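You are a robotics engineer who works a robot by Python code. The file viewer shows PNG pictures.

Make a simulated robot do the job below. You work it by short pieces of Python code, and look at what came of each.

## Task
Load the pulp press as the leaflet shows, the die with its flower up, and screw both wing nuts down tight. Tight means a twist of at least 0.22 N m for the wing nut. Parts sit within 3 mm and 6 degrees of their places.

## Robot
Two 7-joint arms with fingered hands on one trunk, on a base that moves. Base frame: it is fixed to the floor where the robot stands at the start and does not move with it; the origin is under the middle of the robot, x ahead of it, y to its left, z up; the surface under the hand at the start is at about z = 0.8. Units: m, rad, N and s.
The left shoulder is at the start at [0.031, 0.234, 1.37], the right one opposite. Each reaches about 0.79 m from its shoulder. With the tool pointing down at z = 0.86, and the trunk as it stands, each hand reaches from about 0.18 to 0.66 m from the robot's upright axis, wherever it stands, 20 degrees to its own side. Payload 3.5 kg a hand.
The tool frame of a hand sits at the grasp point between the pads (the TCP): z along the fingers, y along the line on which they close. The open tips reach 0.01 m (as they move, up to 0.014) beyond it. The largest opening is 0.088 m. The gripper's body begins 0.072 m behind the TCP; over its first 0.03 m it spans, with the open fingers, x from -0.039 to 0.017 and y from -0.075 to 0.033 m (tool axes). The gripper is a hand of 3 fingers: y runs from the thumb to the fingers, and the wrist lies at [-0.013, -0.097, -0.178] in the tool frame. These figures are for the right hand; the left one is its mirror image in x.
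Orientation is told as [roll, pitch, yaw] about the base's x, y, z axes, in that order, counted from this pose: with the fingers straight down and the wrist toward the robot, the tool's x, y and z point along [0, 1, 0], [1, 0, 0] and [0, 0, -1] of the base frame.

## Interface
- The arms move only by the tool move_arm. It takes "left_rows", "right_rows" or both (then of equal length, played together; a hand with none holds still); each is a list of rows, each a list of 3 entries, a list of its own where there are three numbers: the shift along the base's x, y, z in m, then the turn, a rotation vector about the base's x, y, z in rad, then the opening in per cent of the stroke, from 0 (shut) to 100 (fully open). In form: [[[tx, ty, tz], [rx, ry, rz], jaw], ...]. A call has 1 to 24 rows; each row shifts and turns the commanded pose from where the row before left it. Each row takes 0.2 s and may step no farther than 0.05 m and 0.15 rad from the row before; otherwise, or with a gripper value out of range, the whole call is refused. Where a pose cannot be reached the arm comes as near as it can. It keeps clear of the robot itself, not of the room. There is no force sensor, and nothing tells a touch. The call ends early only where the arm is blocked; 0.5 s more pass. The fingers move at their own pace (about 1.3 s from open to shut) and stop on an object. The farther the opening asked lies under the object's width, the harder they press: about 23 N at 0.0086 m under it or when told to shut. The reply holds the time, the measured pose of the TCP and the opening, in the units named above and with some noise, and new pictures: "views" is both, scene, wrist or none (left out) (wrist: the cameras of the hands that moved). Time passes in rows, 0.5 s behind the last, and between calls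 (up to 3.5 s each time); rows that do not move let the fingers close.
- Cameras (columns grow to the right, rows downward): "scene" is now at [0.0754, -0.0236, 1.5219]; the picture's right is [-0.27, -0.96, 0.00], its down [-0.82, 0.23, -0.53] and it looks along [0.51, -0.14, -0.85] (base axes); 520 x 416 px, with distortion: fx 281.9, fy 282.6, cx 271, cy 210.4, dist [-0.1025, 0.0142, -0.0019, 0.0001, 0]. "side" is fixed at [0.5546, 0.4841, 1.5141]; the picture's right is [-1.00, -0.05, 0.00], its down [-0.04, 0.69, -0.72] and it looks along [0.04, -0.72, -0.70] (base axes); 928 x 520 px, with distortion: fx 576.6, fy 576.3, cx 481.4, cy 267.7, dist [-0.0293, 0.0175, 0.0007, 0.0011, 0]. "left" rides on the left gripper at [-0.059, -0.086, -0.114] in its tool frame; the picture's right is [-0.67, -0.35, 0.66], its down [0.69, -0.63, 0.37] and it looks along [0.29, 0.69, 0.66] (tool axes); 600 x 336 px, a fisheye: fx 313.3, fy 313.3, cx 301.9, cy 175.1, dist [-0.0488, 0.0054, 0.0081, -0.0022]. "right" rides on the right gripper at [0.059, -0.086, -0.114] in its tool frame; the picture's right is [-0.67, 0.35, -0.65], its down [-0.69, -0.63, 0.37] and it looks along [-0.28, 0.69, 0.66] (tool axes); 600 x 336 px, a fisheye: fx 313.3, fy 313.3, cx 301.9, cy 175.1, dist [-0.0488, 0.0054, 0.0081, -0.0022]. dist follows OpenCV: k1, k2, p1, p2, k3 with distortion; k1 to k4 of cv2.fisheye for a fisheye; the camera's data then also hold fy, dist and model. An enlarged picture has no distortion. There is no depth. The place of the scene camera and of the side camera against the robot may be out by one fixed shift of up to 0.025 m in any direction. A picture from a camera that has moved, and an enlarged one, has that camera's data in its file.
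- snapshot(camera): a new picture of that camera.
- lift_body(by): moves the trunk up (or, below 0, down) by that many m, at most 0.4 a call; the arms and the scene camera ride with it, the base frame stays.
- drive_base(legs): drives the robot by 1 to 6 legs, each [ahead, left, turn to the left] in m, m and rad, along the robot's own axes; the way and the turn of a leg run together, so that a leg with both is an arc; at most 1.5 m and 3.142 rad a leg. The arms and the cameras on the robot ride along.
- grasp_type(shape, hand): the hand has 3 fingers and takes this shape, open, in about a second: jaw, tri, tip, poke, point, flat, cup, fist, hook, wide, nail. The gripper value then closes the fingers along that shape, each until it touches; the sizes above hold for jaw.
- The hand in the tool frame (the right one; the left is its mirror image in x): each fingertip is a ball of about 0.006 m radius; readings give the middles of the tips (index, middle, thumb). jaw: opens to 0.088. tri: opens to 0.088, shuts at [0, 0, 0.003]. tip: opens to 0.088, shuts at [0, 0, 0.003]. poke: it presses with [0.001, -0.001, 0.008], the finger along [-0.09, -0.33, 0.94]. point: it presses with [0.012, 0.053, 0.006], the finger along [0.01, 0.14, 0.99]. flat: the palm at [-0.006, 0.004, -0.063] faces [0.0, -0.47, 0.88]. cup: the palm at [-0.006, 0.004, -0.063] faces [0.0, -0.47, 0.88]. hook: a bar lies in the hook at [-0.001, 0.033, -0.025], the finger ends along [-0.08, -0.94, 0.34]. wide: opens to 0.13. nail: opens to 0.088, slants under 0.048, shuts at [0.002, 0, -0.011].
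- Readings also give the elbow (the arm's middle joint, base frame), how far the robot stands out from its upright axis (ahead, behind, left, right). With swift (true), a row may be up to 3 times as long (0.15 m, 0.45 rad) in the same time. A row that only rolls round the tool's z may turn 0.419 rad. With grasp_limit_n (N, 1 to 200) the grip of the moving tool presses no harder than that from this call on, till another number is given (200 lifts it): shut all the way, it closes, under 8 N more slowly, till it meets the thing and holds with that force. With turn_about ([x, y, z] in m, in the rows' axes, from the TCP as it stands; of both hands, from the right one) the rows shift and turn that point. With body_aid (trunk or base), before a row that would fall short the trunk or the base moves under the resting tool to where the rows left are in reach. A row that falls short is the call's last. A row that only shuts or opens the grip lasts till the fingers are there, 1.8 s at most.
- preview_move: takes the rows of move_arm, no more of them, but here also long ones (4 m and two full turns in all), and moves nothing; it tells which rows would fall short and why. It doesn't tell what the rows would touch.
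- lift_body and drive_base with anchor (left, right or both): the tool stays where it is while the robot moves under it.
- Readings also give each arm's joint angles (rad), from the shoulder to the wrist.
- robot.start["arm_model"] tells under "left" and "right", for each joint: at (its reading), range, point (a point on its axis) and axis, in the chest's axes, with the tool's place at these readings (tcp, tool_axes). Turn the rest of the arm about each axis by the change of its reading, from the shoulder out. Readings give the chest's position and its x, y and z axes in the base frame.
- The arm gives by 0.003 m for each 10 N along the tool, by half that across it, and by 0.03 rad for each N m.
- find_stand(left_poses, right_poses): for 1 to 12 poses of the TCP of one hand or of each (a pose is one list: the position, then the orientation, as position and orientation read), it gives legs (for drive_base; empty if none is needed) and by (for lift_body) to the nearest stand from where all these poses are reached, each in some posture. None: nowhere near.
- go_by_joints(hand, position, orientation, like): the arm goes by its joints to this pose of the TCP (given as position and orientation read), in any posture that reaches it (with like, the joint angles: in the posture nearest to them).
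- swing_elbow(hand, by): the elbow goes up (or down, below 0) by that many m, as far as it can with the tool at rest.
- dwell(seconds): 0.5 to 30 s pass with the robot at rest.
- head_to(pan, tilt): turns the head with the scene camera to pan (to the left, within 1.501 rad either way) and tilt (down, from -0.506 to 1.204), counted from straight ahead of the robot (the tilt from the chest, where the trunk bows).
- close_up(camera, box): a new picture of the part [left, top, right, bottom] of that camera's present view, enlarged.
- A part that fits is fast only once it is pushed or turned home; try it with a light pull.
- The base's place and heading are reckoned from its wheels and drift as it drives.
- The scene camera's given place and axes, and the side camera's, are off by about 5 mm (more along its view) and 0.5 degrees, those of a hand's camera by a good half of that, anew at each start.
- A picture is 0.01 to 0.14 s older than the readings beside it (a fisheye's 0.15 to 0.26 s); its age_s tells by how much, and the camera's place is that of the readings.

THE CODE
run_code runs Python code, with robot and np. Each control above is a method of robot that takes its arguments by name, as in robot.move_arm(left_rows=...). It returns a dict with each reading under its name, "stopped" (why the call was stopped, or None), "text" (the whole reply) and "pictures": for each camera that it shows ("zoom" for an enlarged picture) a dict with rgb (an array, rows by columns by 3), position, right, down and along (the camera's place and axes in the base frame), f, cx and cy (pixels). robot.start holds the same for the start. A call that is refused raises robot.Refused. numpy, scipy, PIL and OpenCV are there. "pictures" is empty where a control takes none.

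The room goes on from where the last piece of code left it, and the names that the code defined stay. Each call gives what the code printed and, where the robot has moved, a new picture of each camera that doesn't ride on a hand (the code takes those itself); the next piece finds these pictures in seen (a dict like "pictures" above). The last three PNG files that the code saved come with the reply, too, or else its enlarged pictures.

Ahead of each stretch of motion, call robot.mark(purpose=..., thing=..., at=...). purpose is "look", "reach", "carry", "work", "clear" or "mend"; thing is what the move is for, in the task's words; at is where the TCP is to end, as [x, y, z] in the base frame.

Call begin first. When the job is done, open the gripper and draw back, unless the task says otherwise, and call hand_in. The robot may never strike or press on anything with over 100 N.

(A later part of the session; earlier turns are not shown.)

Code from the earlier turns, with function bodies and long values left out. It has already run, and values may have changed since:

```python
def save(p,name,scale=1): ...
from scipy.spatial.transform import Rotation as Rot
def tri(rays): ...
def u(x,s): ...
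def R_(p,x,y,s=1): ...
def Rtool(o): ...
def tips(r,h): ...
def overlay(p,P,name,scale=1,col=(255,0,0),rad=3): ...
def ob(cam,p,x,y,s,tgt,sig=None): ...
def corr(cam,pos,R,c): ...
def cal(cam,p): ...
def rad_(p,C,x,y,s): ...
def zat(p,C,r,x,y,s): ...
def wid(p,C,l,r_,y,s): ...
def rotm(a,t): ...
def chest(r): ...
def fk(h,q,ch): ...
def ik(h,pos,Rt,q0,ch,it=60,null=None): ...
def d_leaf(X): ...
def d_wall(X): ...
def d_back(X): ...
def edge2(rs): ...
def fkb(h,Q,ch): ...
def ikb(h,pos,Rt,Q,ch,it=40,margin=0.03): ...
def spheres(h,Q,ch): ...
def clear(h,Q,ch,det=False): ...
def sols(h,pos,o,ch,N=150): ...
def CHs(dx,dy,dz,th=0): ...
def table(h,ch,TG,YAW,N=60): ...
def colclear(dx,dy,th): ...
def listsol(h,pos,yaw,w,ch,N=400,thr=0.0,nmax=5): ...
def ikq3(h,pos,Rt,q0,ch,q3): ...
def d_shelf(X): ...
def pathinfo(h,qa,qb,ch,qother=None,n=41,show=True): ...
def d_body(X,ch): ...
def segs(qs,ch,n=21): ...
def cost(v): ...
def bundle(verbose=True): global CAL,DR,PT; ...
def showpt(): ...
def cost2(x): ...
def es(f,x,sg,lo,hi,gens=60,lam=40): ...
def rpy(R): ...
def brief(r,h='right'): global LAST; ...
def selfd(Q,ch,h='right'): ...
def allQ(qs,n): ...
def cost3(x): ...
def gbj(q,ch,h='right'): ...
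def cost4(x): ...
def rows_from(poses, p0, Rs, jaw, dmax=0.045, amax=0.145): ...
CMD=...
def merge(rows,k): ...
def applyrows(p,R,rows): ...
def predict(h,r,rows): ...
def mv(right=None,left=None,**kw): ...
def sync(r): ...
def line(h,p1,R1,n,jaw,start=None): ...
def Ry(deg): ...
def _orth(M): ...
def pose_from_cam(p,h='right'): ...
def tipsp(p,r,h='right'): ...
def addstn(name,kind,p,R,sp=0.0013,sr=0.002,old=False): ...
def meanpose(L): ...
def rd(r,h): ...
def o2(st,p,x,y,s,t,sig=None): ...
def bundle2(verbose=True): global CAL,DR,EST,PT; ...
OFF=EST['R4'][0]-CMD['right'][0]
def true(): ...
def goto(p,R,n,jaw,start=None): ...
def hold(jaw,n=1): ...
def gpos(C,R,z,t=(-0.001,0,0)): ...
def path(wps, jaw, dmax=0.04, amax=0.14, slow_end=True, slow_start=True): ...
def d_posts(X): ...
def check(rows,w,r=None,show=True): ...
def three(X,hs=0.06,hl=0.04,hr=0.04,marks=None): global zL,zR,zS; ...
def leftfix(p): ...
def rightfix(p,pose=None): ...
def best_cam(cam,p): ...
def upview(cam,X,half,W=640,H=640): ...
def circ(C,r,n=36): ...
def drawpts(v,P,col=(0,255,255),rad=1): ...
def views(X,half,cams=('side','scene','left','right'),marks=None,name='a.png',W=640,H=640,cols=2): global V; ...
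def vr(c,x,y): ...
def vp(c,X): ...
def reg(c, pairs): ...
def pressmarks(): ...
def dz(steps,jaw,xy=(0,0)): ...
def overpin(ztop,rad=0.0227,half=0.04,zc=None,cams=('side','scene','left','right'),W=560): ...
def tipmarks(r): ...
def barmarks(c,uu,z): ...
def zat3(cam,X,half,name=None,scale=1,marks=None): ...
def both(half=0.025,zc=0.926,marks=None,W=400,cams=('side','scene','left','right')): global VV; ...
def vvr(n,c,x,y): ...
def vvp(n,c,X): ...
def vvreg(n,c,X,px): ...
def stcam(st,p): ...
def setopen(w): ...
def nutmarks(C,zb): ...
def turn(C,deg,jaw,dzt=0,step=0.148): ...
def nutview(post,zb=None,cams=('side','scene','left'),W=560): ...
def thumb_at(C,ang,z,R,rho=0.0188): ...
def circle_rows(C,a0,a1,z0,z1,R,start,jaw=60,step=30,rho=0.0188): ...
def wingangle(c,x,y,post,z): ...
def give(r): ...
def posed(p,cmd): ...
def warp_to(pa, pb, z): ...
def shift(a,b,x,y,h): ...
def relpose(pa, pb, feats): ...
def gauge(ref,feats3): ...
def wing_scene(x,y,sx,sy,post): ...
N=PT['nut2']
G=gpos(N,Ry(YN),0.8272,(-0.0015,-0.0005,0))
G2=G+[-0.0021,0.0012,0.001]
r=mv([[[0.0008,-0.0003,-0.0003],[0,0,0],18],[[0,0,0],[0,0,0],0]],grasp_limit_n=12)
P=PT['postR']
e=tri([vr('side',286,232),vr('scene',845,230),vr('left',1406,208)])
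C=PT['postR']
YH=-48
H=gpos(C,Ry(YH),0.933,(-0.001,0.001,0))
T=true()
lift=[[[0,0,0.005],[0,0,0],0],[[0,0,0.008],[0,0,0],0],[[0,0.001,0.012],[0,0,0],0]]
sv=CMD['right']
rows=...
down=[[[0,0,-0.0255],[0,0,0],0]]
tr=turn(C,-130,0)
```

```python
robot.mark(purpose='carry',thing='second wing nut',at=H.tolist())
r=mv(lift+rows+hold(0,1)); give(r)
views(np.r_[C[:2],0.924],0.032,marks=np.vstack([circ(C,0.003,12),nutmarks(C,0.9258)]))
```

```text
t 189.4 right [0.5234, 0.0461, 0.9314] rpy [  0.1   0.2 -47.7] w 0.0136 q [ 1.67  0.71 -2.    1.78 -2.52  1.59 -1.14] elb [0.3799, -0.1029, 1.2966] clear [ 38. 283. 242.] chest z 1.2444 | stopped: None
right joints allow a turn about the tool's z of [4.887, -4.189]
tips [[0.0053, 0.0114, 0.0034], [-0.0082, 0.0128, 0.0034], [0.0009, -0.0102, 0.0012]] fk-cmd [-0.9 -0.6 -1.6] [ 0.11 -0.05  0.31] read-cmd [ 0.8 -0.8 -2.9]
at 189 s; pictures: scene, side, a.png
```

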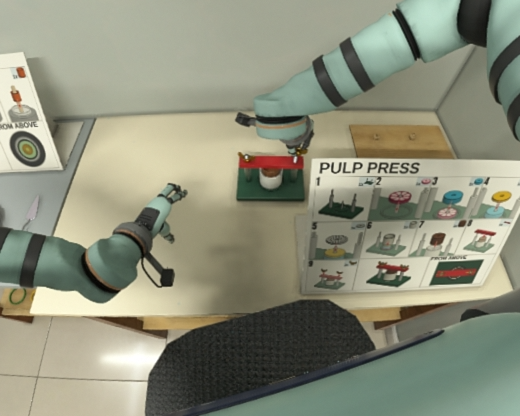

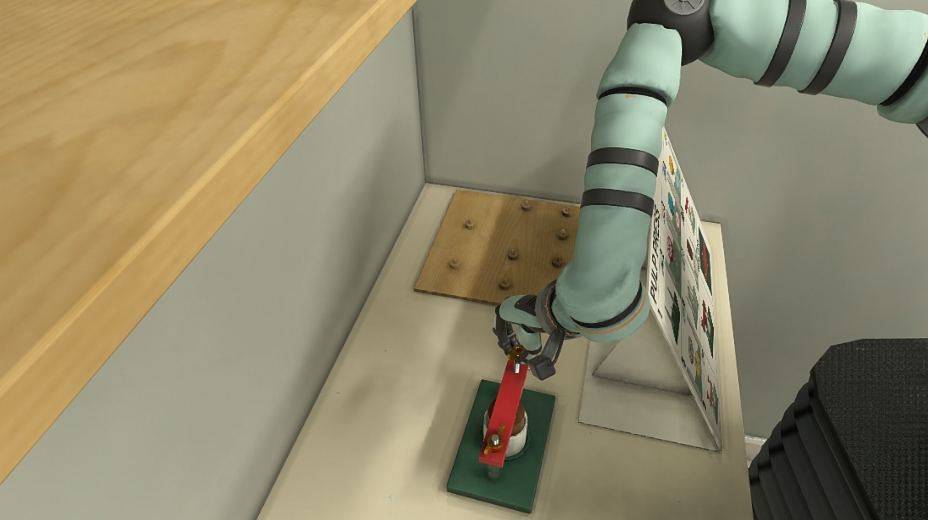

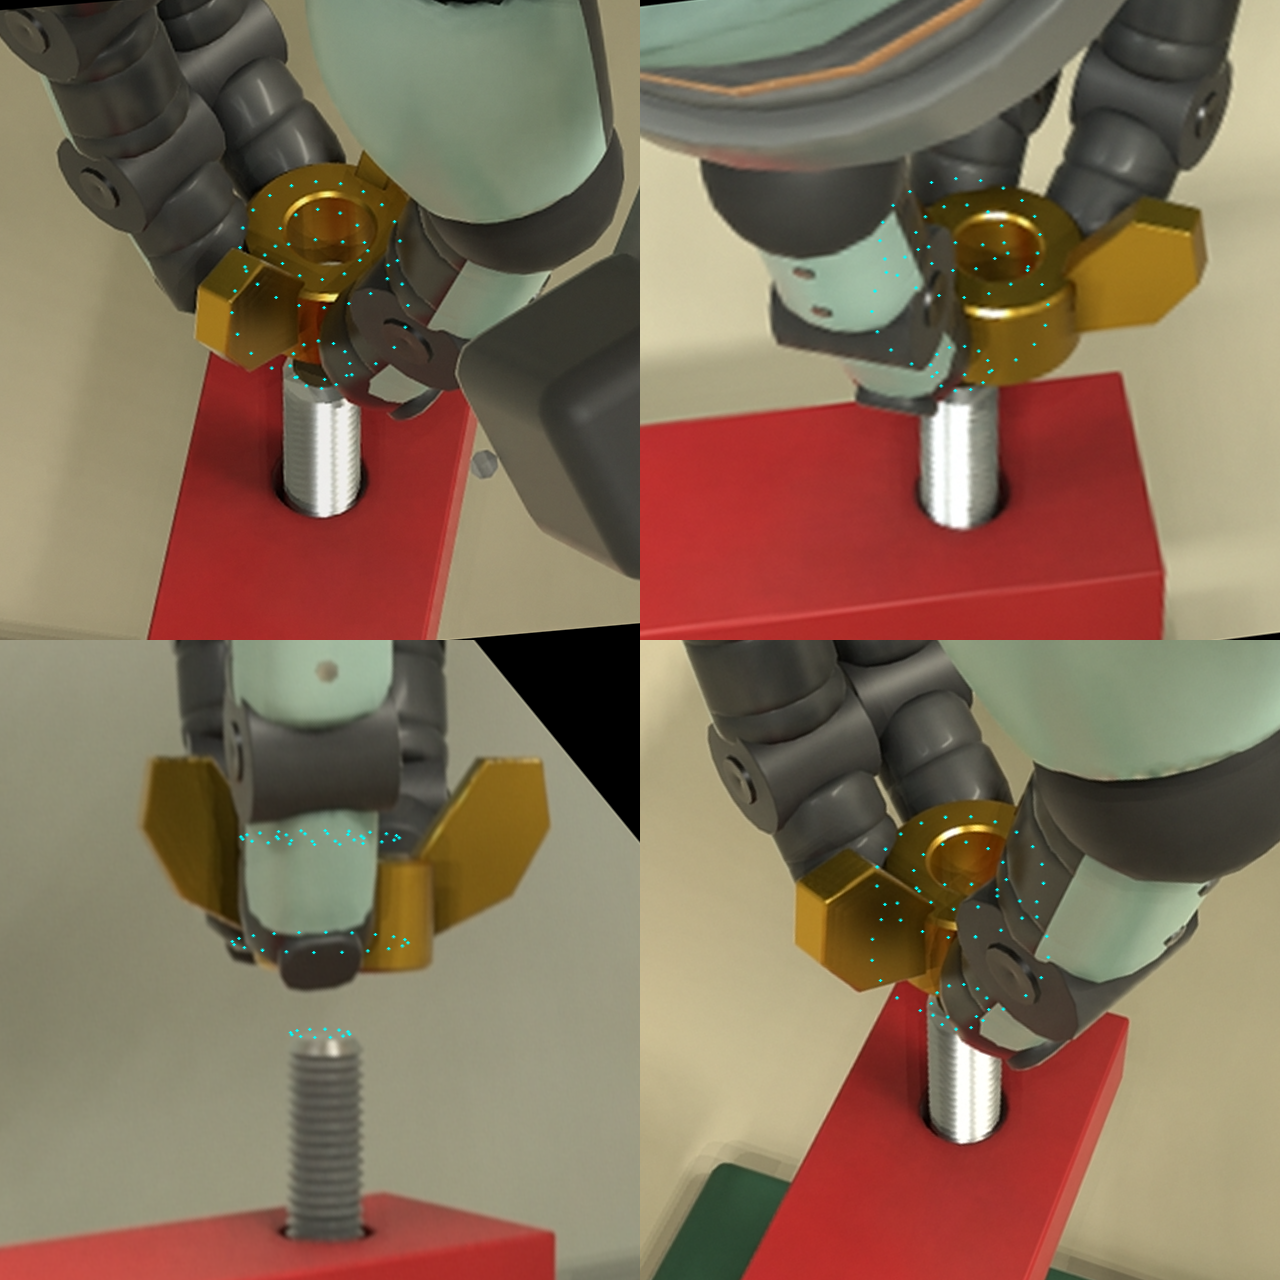

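```python
B0=np.r_[C[:2],0.8966]
for c,px in (('side',(321,490)),('scene',(960,497)),('left',(325,1232)),('right',(963,1111))): print(c,reg(c,[(B0,px)]))
hb=tri([vr('side',329,229),vr('scene',998,247),vr('left',345,858),vr('right',972,860)]); print(hb, hb[0]-C)
wa=tri([vr('side',235,275),vr('left',185,759),vr('right',835,875)]); wb=tri([vr('scene',1170,214),vr('left',510,760)]); print(wa,wb)
wm=(wa[0]+wb[0])/2; print('mid',wm-hb[0],'dir',wa[0]-wb[0])
print('bottom',vp('left',hb[0]-[0,0,0.0105]))
print('tool',CMD['right'][1].T@(hb[0]-true()))
```

```text
side [1.5    8.7562]
scene [0.5    2.1489]
left [5.5    2.9821]
right [ 3.5    -6.3863]
(array([0.5221, 0.0425, 0.9344]), array([0.0008, 0.0003, 0.0007, 0.0004])) [-0.0005 -0.0036  0.0178]
(array([0.5321, 0.0558, 0.9447]), array([0.0009, 0.0004, 0.0005])) (array([0.5127, 0.0283, 0.9436]), array([0.0004, 0.0004]))
mid [ 0.0003 -0.0005  0.0098] dir [0.0195 0.0275 0.0011]
bottom [351.673  960.7453]
tool [-0.0038  0.0033 -0.0014]
at 189 s; pictures: none, as the robot has not moved
```

```python
nb=np.array([C[0]-0.0004,C[1]-0.003,0.9239]); dw=np.array([-0.043,-0.019,0]); Rd=Rot.from_rotvec(dw).as_matrix()
nb2=np.r_[C[:2],0.9192]; Tn=nb2+Rd@(true()-nb); print(Tn-true())
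dd=Tn-true(); rows=[[[dd[0]*0.7,dd[1]*0.7,dd[2]*0.5],(dw*0.6).tolist(),0],[[dd[0]*0.3,dd[1]*0.3,dd[2]*0.5],(dw*0.4).tolist(),0]]
check(rows+[[[0,0,-0.02],[0,0,0],0]],0.012,show=False)
robot.mark(purpose='carry',thing='second wing nut',at=(Tn-[0,0,0.0174]).tolist())
r=mv(rows+hold(0,1)); give(r)
views(np.r_[C[:2],0.922],0.028,marks=np.vstack([circ(C,0.003,12),nutmarks(C,0.9192)]))
```

```text
[ 0.0002  0.0034 -0.0049]
3 rows; min leaf/wall/back [ 27. 292. 243.] post -7 left 148 end q [ 1.64  0.64 -2.03  1.72 -2.56  1.61 -1.11]
t 190.1 right [0.5237, 0.0514, 0.9254] rpy [ -0.7  -2.5 -47.7] w 0.0136 q [ 1.68  0.66 -2.02  1.76 -2.54  1.63 -1.12] elb [0.3843, -0.0878, 1.2924] clear [ 38. 299. 244.] chest z 1.2444 | stopped: None
right joints allow a turn about the tool's z of [4.887, -4.189]
tips [[0.0053, 0.0114, 0.0034], [-0.0082, 0.0128, 0.0034], [0.0009, -0.0102, 0.0012]] fk-cmd [-0.8  0.1 -1.8] [ 0.09 -0.17  0.24] read-cmd [ 0.9  1.1 -4. ]
at 190 s; pictures: scene, side, a.png
```

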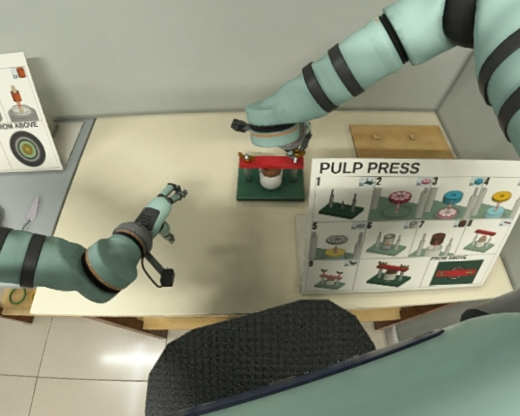

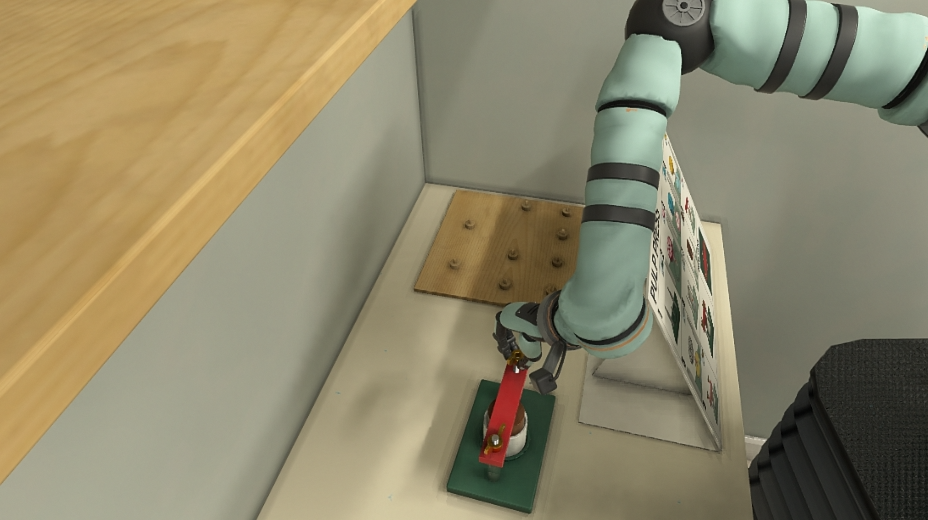

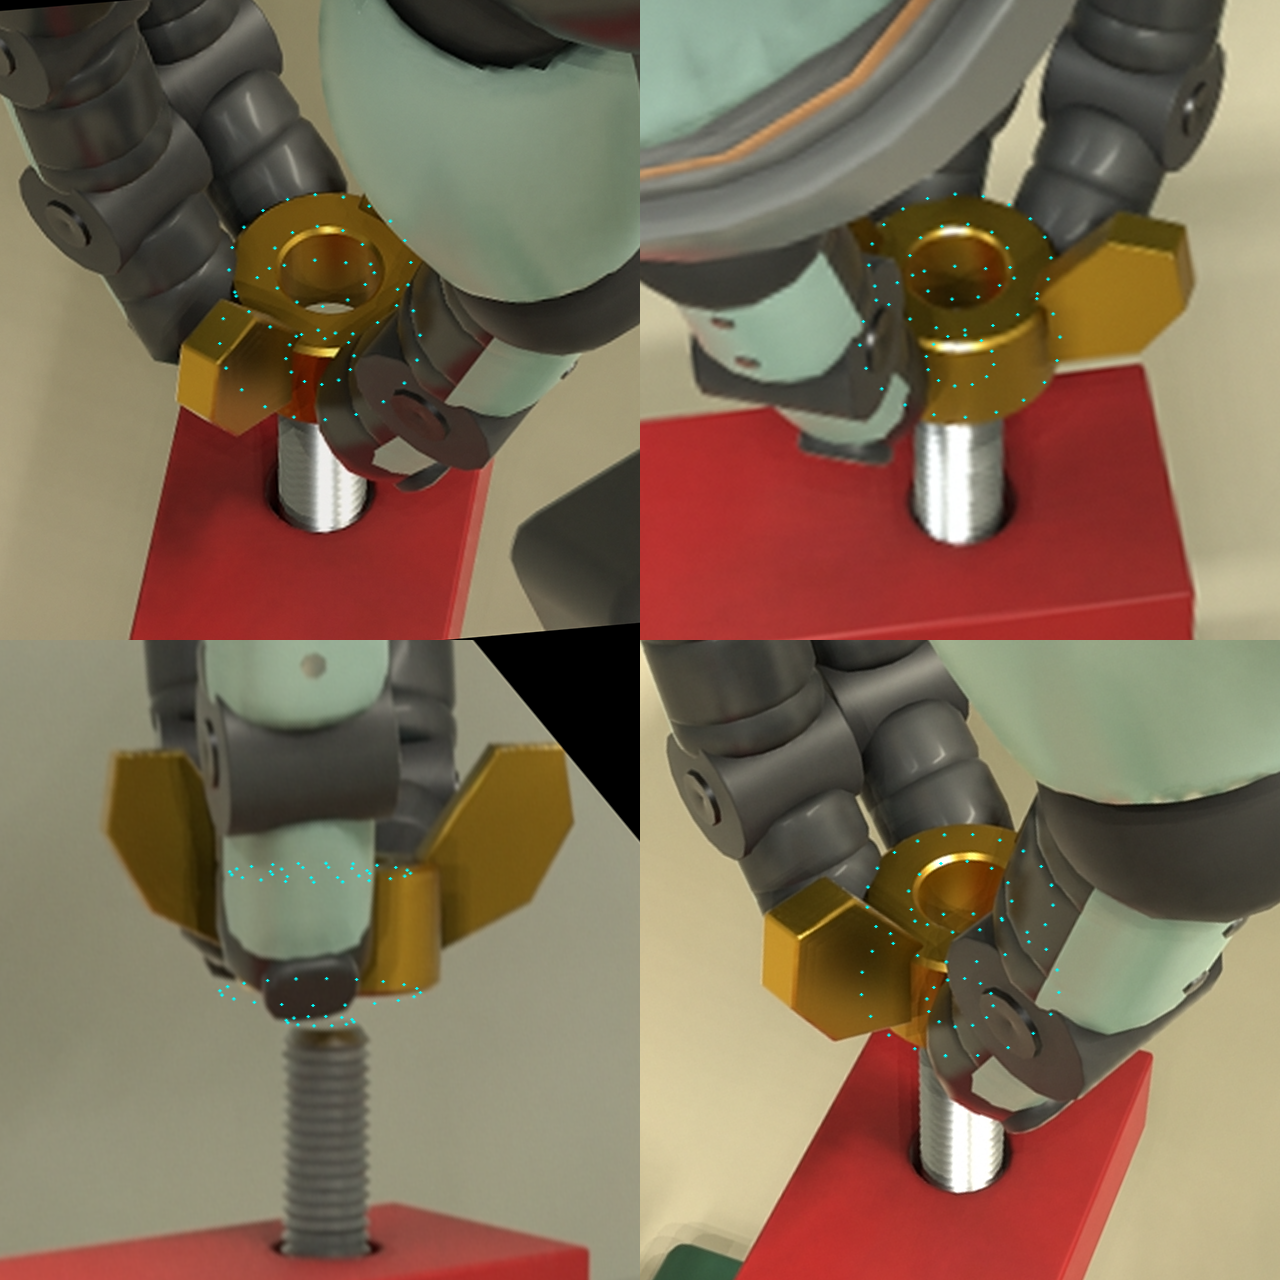

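```python
rows=[[[0.0008,0.0002,-0.002],[0,0,0],0],[[0,0,-0.003],[0,0,0],0],[[0,0,-0.004],[0,0,0],0]]
r=mv(rows+hold(0,1)); give(r)
views(np.r_[C[:2],0.915],0.028,marks=np.vstack([circ(C,0.003,12),nutmarks(C,0.9112)]))
```

```text
t 191.2 right [0.5244, 0.0508, 0.9172] rpy [ -0.7  -2.5 -47.7] w 0.0136 q [ 1.66  0.65 -2.03  1.74 -2.55  1.62 -1.12] elb [0.3838, -0.087, 1.2851] clear [ 34. 301. 243.] chest z 1.2444 | stopped: None
right joints allow a turn about the tool's z of [4.887, -4.189]
tips [[0.0053, 0.0114, 0.0034], [-0.0082, 0.0128, 0.0034], [0.0009, -0.0102, 0.0012]] fk-cmd [-0.8  0.5 -1.7] [ 0.14 -0.15  0.33] read-cmd [ 0.8  0.3 -3.2]
at 191 s; pictures: scene, side, a.png
```

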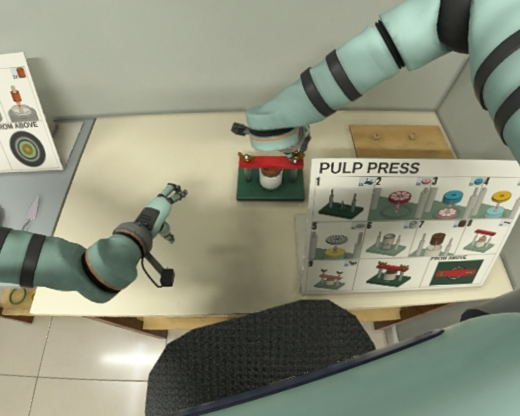

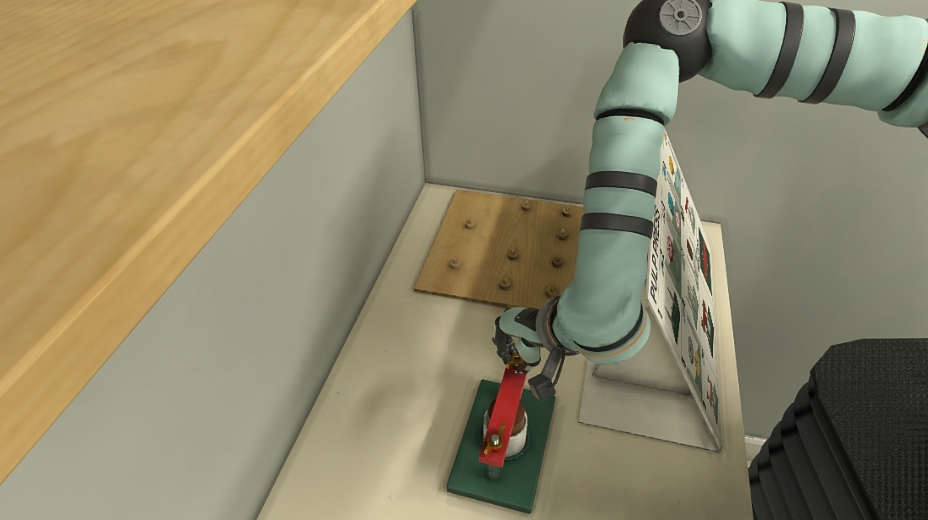

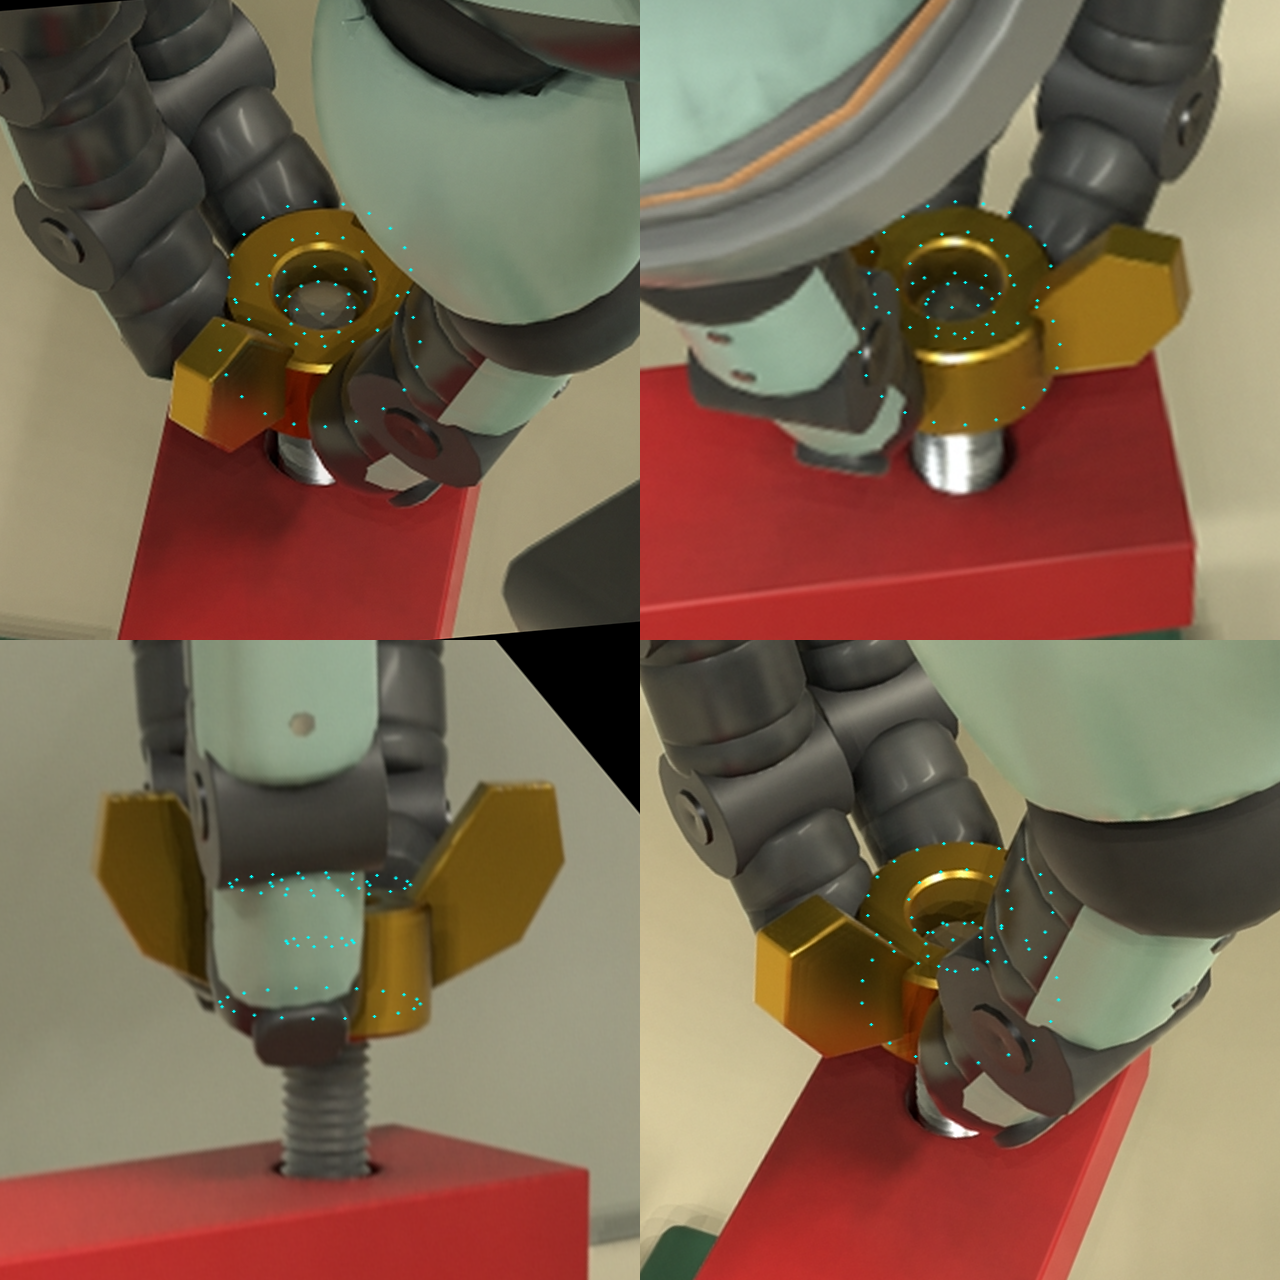

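```python
rows=dz([-0.004,-0.0034,-0.002],0) if False else [[[0,0,-0.004],[0,0,0],0],[[0,0,-0.0034],[0,0,0],0],[[0,0,-0.002],[0,0,0],0]]
robot.mark(purpose='work',thing='second wing nut',at=(true()-[0,0,0.0094]).tolist())
r=mv(rows+hold(0,1)); give(r)
ref2=posed(robot.snapshot(camera='right')['pictures']['right'],CMD['right'])
views(np.r_[C[:2],0.909],0.028,marks=np.vstack([circ(C,0.003,12),nutmarks(C,0.9018)]))
tr=turn(C,-120,0,-0.0004); print(robot.preview_move(right_rows=tr)['text']); Q=check(tr,0.012,show=False)
```

```text
t 192.1 right [0.5253, 0.0502, 0.9094] rpy [ -0.7  -2.5 -47.7] w 0.0136 q [ 1.64  0.64 -2.03  1.72 -2.55  1.61 -1.11] elb [0.386, -0.0815, 1.2808] clear [ 29. 302. 243.] chest z 1.2445 | stopped: None
right joints allow a turn about the tool's z of [4.712, -4.189]
tips [[0.0048, 0.0104, 0.0031], [-0.0082, 0.0128, 0.0034], [0.0009, -0.0102, 0.0012]] fk-cmd [-1.3 -0.5 -0.7] [ 0.06 -0.05  0.28] read-cmd [ 1.7 -0.3 -1.6]
every row is in reach
right fingertips at the last pose, as now bent (base frame): [[0.518, 0.035, 0.905], [0.513, 0.048, 0.905], [0.537, 0.043, 0.905]]
15 rows; min leaf/wall/back [ 40. 302. 135.] post -6 left 154 end q [ 1.4   0.41 -1.69  0.64 -1.93  2.28 -0.54]
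at 192 s; pictures: scene, side, a.png
```

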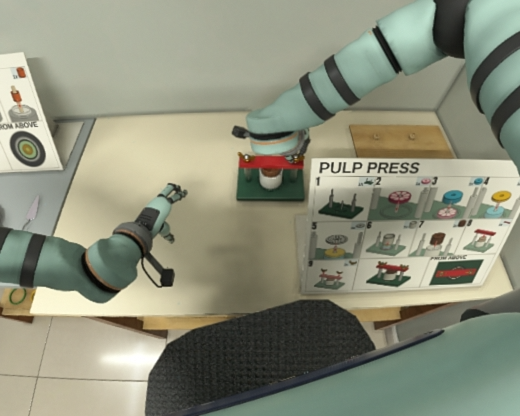

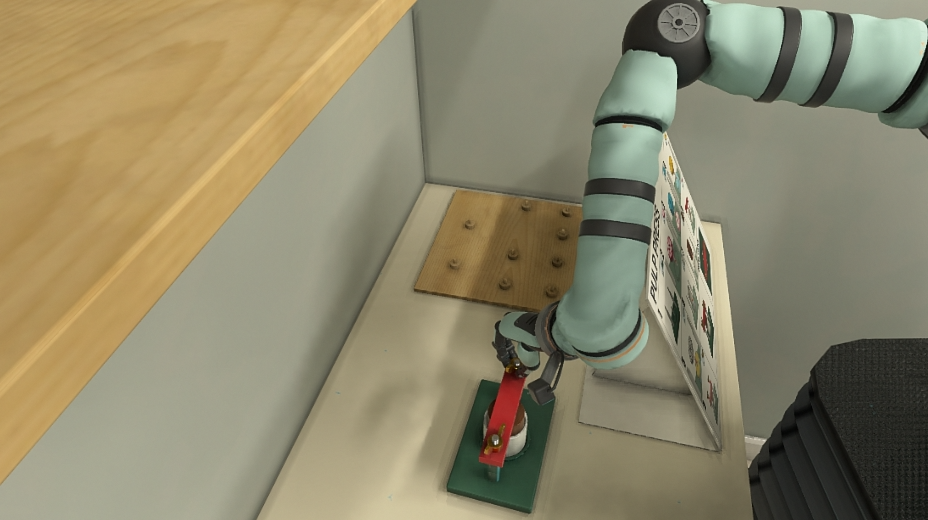

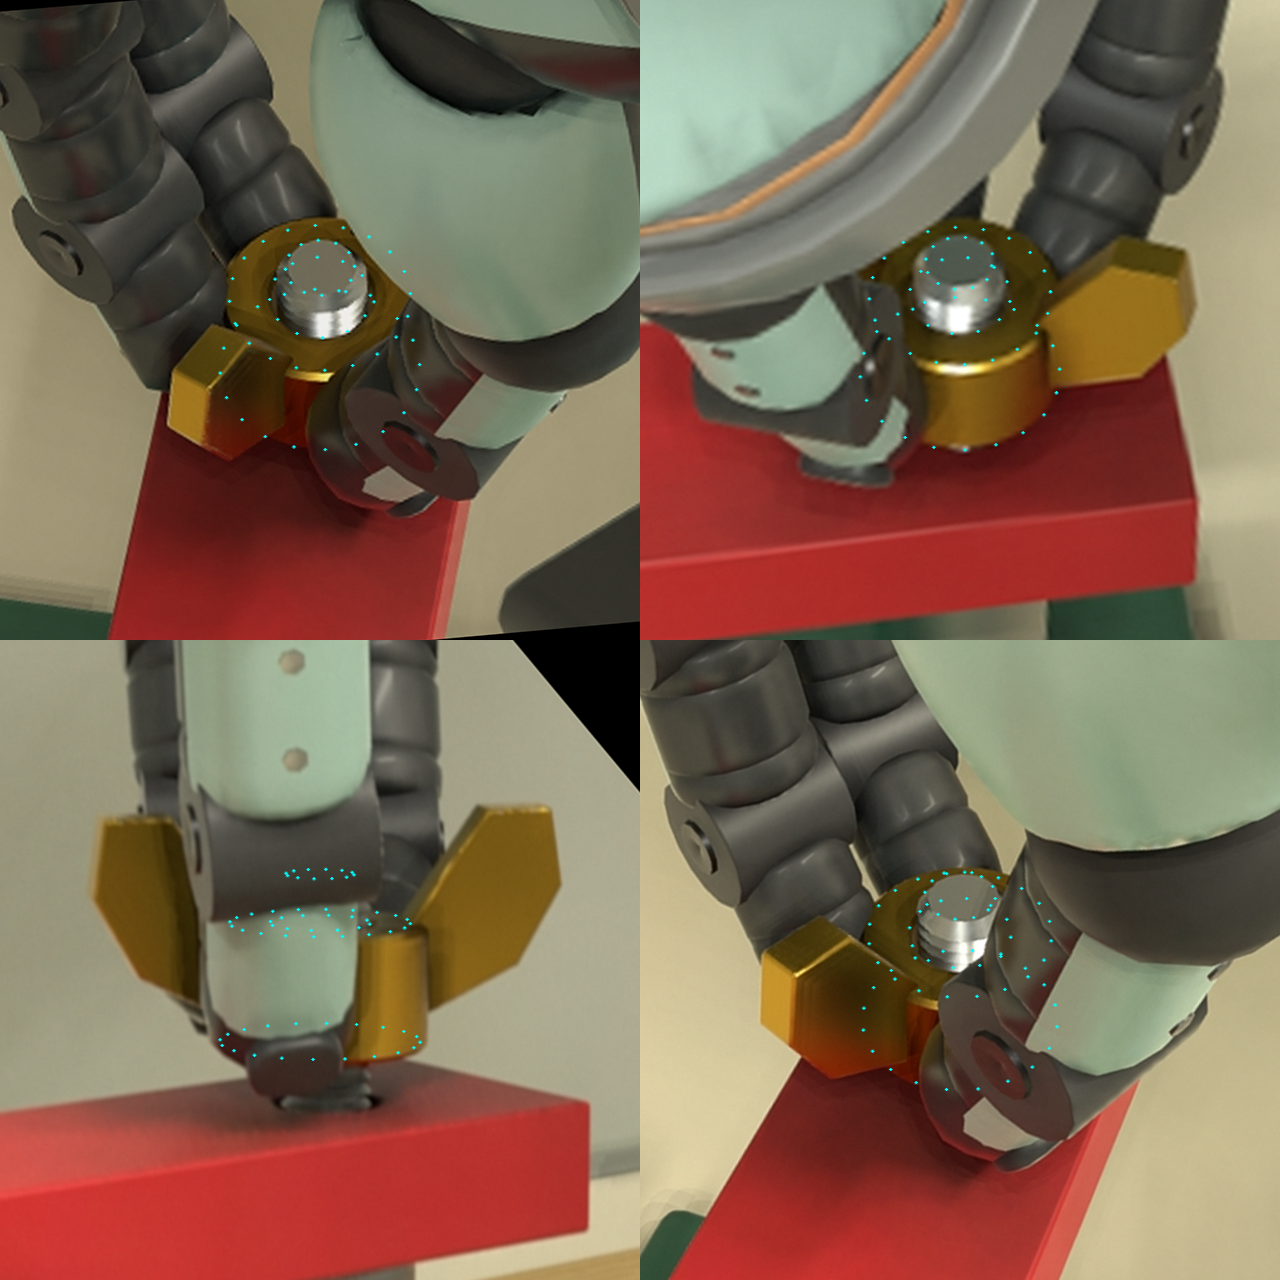

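```python
F3R=[((0.686,-0.174,0.809),8),((0.704,-0.517,0.801),6),((0.679,0.18,0.801),8),((0.779,0.027,0.801),5),((0.606,0.172,0.815),8)]
tr=turn(C,-57,0,-0.0002)
robot.mark(purpose='work',thing='second wing nut',at=(applyrows(*CMD['right'],turn(C,-120,0))[-1][0]+OFF).tolist())
r=mv(tr+hold(0,1)); give(r)
ref3=posed(robot.snapshot(camera='right')['pictures']['right'],CMD['right'])
tr=turn(C,-63,0,-0.0002)
r=mv(tr+hold(0,1)); give(r)
ref4=posed(robot.snapshot(camera='right')['pictures']['right'],CMD['right'])
save(np.vstack([ref2['rgb'],ref3['rgb'],ref4['rgb']]),'b.png')
views(np.r_[C[:2],0.909],0.028,marks=np.vstack([circ(C,0.003,12),nutmarks(C,0.9014)]))
```

```text
t 194.1 right [0.5277, 0.0482, 0.9082] rpy [  -0.9   -2.6 -104.8] w 0.0135 q [ 1.53  0.44 -1.89  1.15 -2.19  2.03 -0.95] elb [0.3875, -0.0368, 1.2375] clear [ 88. 304. 179.] chest z 1.2497 | stopped: None
right joints allow a turn about the tool's z of [3.84, -5.236]
tips [[0.0062, 0.0098, 0.0027], [-0.0103, 0.0133, 0.0031], [-0.0001, -0.009, 0.0005]] fk-cmd [-0.7  1.4 -0.8] [-0.08 -0.07  0.32] read-cmd [ 0.4  0.9 -2.6]
t 196.3 right [0.527, 0.0406, 0.9079] rpy [  -0.5   -2.7 -168.1] w 0.0128 q [ 1.39  0.39 -1.69  0.6  -1.94  2.3  -0.56] elb [0.3745, -0.0335, 1.1926] clear [ 79. 303. 137.] chest z 1.2481 | stopped: None
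right joints allow a turn about the tool's z of [2.793, -6.283]
tips [[0.0049, 0.0089, 0.0028], [-0.0102, 0.0139, 0.003], [0.0005, -0.0069, 0.0009]] fk-cmd [-0.4  0.3  0.3] [-0.31  0.01  0.02] read-cmd [ 0.7 -1.4 -2.7]
at 196 s; pictures: scene, side, b.png, a.png
```

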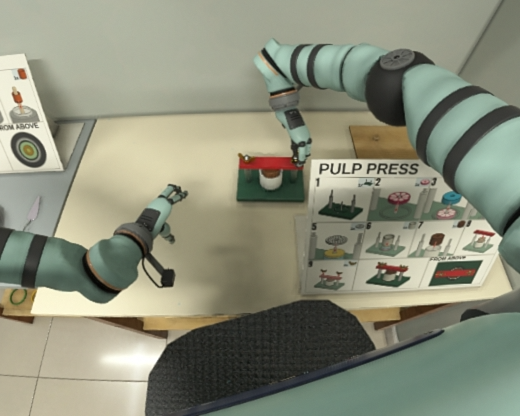

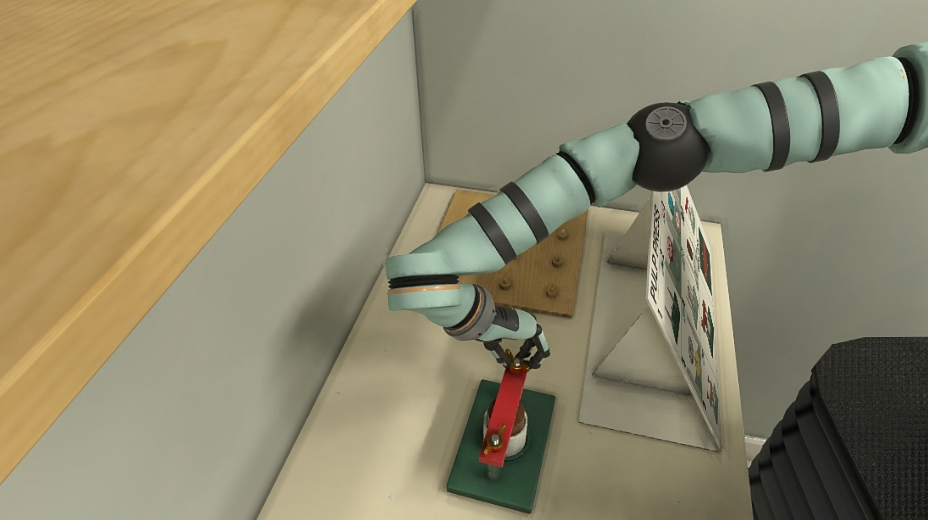

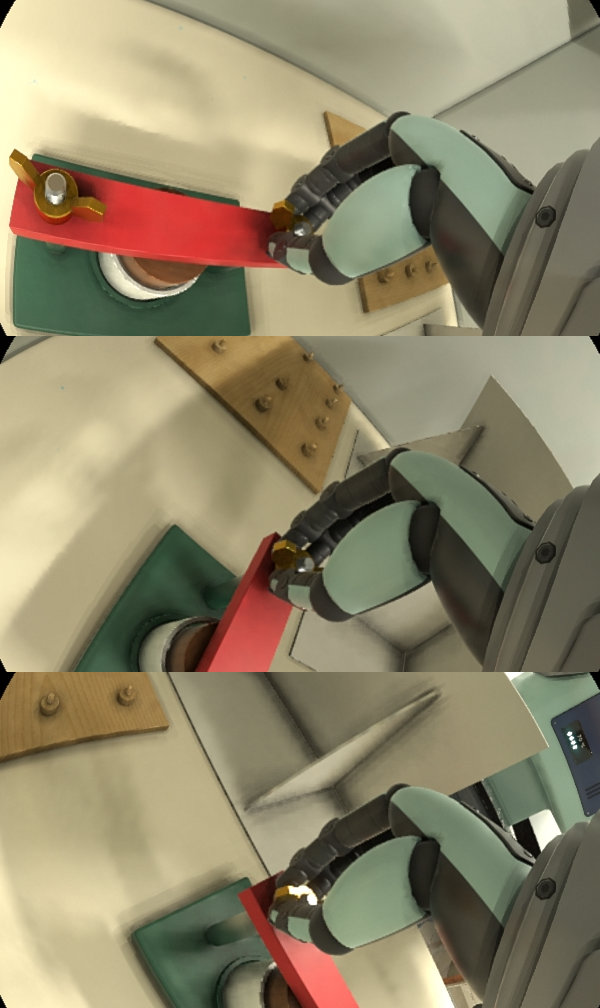

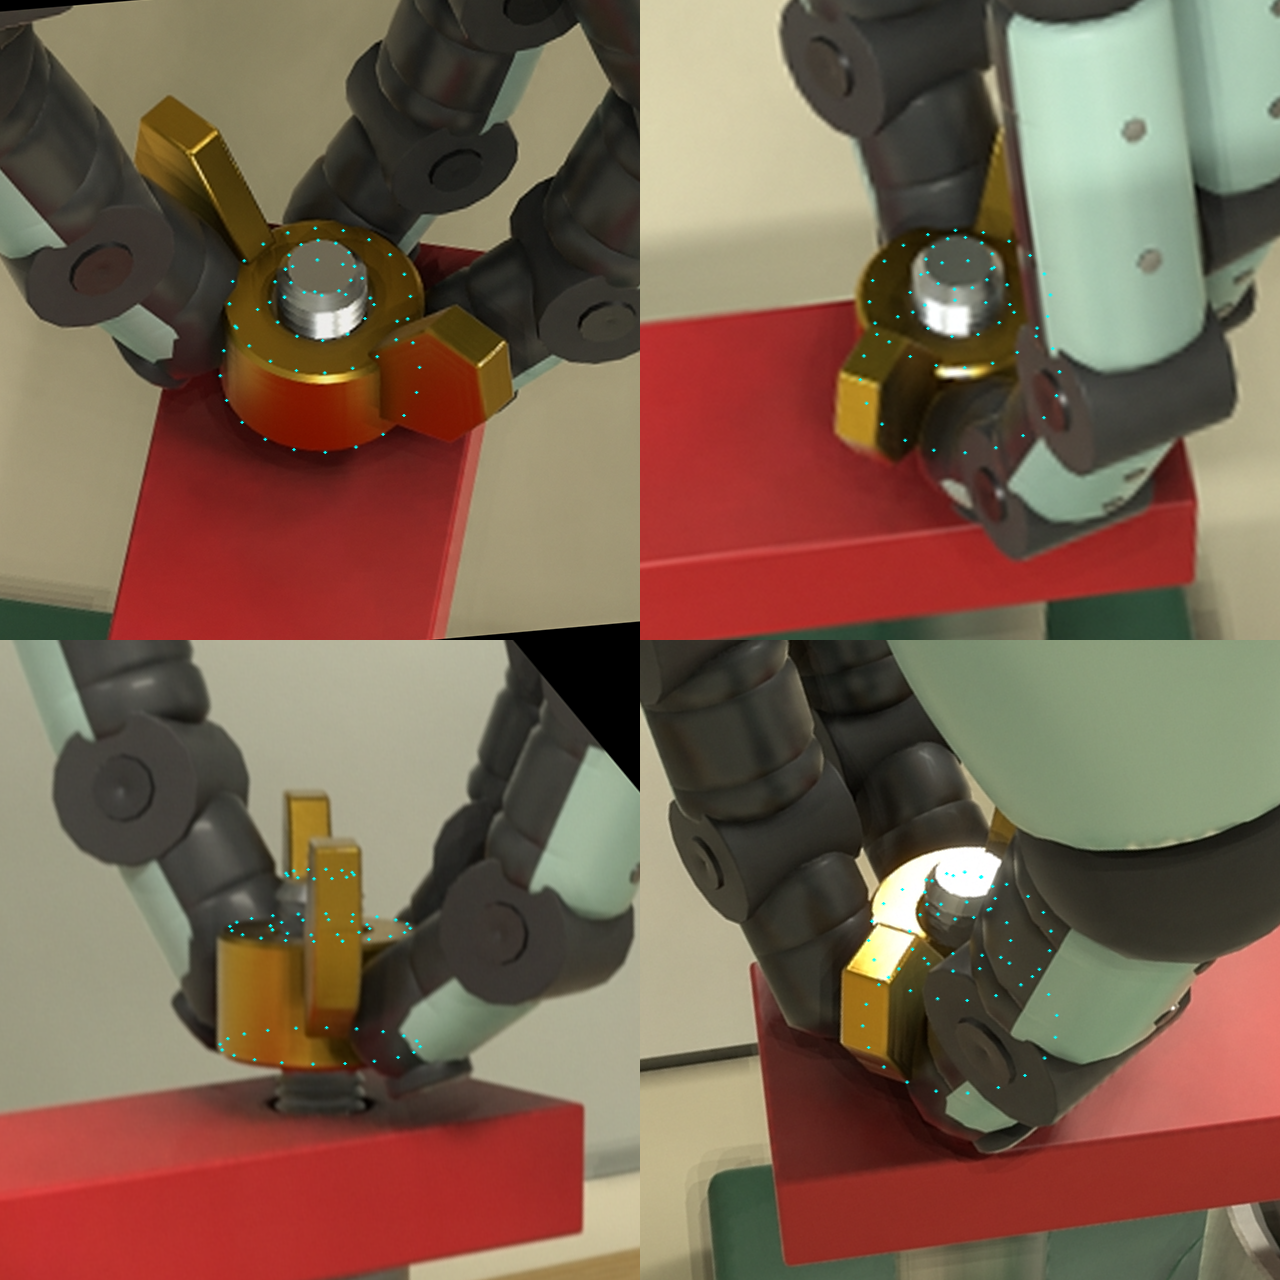

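```python
print(wingangle('side',178,123,'postR',0.9218),wingangle('side',462,338,'postR',0.9218))
RS=Ry(-100); ANG=10; P1=thumb_at(C,30,0.9125,RS,0.0185)
op=[[[0,0,0.001],[0,0,0],60],[[0,0,0.001],[0,0,0],60],[[0,0,0.001],[0,0,0],60]]
sv=CMD['right']; CMD['right']=applyrows(*sv,op)[-1]; T=true()
rows=path([(T*0.6+P1*0.4+[-0.002,0,0.001],-134),(P1,RS)],60,slow_start=False,slow_end=False)
CMD['right']=sv
for (p,R) in applyrows(*CMD['right'],op+rows):
    w=0.0326; T_=p+OFF+np.array([[0.005,w,0.003],[-0.009,w,0.003],[0,-w,0.003]])@R.T-C
    print(np.degrees(np.arctan2(T_[:,1],T_[:,0])).round(0),(1000*np.hypot(T_[:,0],T_[:,1])).round(1),(T_[:,2]+C[2]).round(4))
cr=circle_rows(C,30,-330,0.9125,0.9115,RS,P1,rho=0.0172)
Q=check(op+rows+cr,0.053,show=False); print(len(op+rows),robot.preview_move(right_rows=op+rows+cr)['text'])
```

```text
(np.float64(-46.8), np.float64(0.0171)) (np.float64(133.6), np.float64(0.0168))
[-151. -177.    5.] [31.1 30.1 35.6] [0.9087 0.9089 0.9059]
[-151. -177.    5.] [31.1 30.1 35.6] [0.9097 0.9099 0.9069]
[-151. -177.    5.] [31.1 30.1 35.6] [0.9107 0.9109 0.9079]
[-141. -166.   10.] [32.6 30.9 34.9] [0.9109 0.9111 0.9088]
[-132. -155.   14.] [34.6 32.2 33.9] [0.9111 0.9113 0.9096]
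[-123. -145.   18.] [36.9 34.  32.5] [0.9112 0.9113 0.9104]
[-115. -135.   22.] [39.5 36.4 30.7] [0.9112 0.9113 0.911 ]
[-107. -127.   26.] [42.4 39.2 28.6] [0.9112 0.9112 0.9112]
[-100. -118.   29.] [45.6 42.2 26.3] [0.9113 0.9113 0.9113]
[ -93. -109.   31.] [49.1 45.7 24. ] [0.9114 0.9114 0.9114]
[ -86. -102.   31.] [52.8 49.5 21.3] [0.9115 0.9115 0.9115]
[-80. -94.  30.] [56.8 53.8 18.4] [0.9115 0.9115 0.9115]
24 rows; min leaf/wall/back [ 65. 283. 136.] post 4 left 188 end q [ 1.54  0.57 -1.88  1.3  -2.23  1.94 -0.93]
12 every row is in reach
right fingertips at the last pose, as now bent (base frame): [[0.536, 0.012, 0.91], [0.52, 0.009, 0.909], [0.535, 0.028, 0.911]]
at 196 s; pictures: scene, side
```

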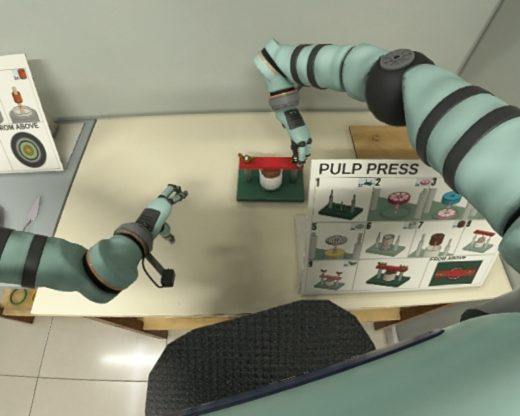

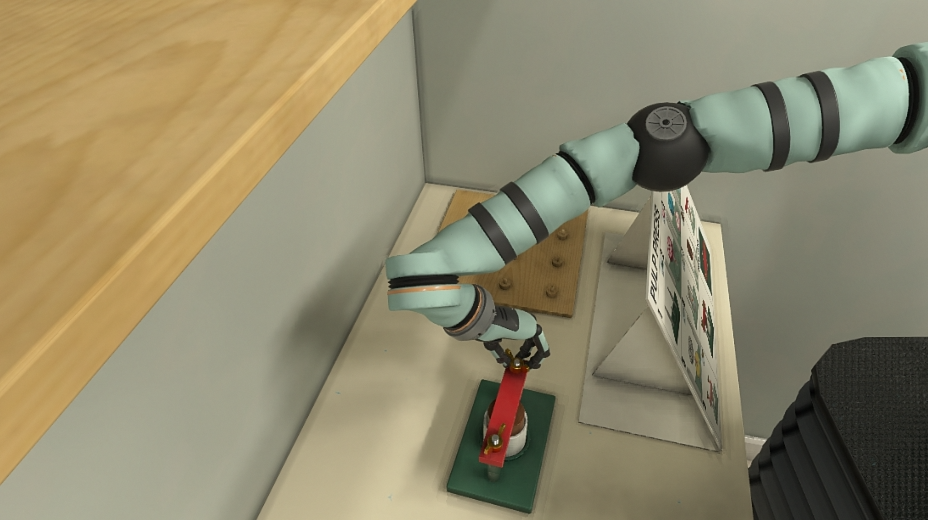

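```python
robot.mark(purpose='work',thing='second wing nut',at=thumb_at(C,-330,0.9115,RS,0.0172).tolist())
r=mv(op+rows+cr); ANG=-330; give(r)
views(np.r_[C[:2],0.909],0.028,marks=np.vstack([circ(C,0.003,12),nutmarks(C,0.9004)]))
```

```text
t 201.5 right [0.5321, 0.022, 0.9115] rpy [ -0.2   0.1 -99.9] w 0.0575 q [ 1.54  0.57 -1.88  1.3  -2.22  1.93 -0.93] elb [0.3895, -0.0754, 1.2475] clear [ 90. 304. 180.] chest z 1.2482 | stopped: None
right joints allow a turn about the tool's z of [4.014, -5.061]
tips [[0.0048, 0.0319, 0.0045], [-0.0093, 0.0328, 0.0026], [0.0007, -0.0383, 0.0031]] fk-cmd [-1.   1.4  0.3] [ 0.06 -0.05  0.16] read-cmd [ 0.4  0.2 -3.3]
at 202 s; pictures: scene, side, a.png
```

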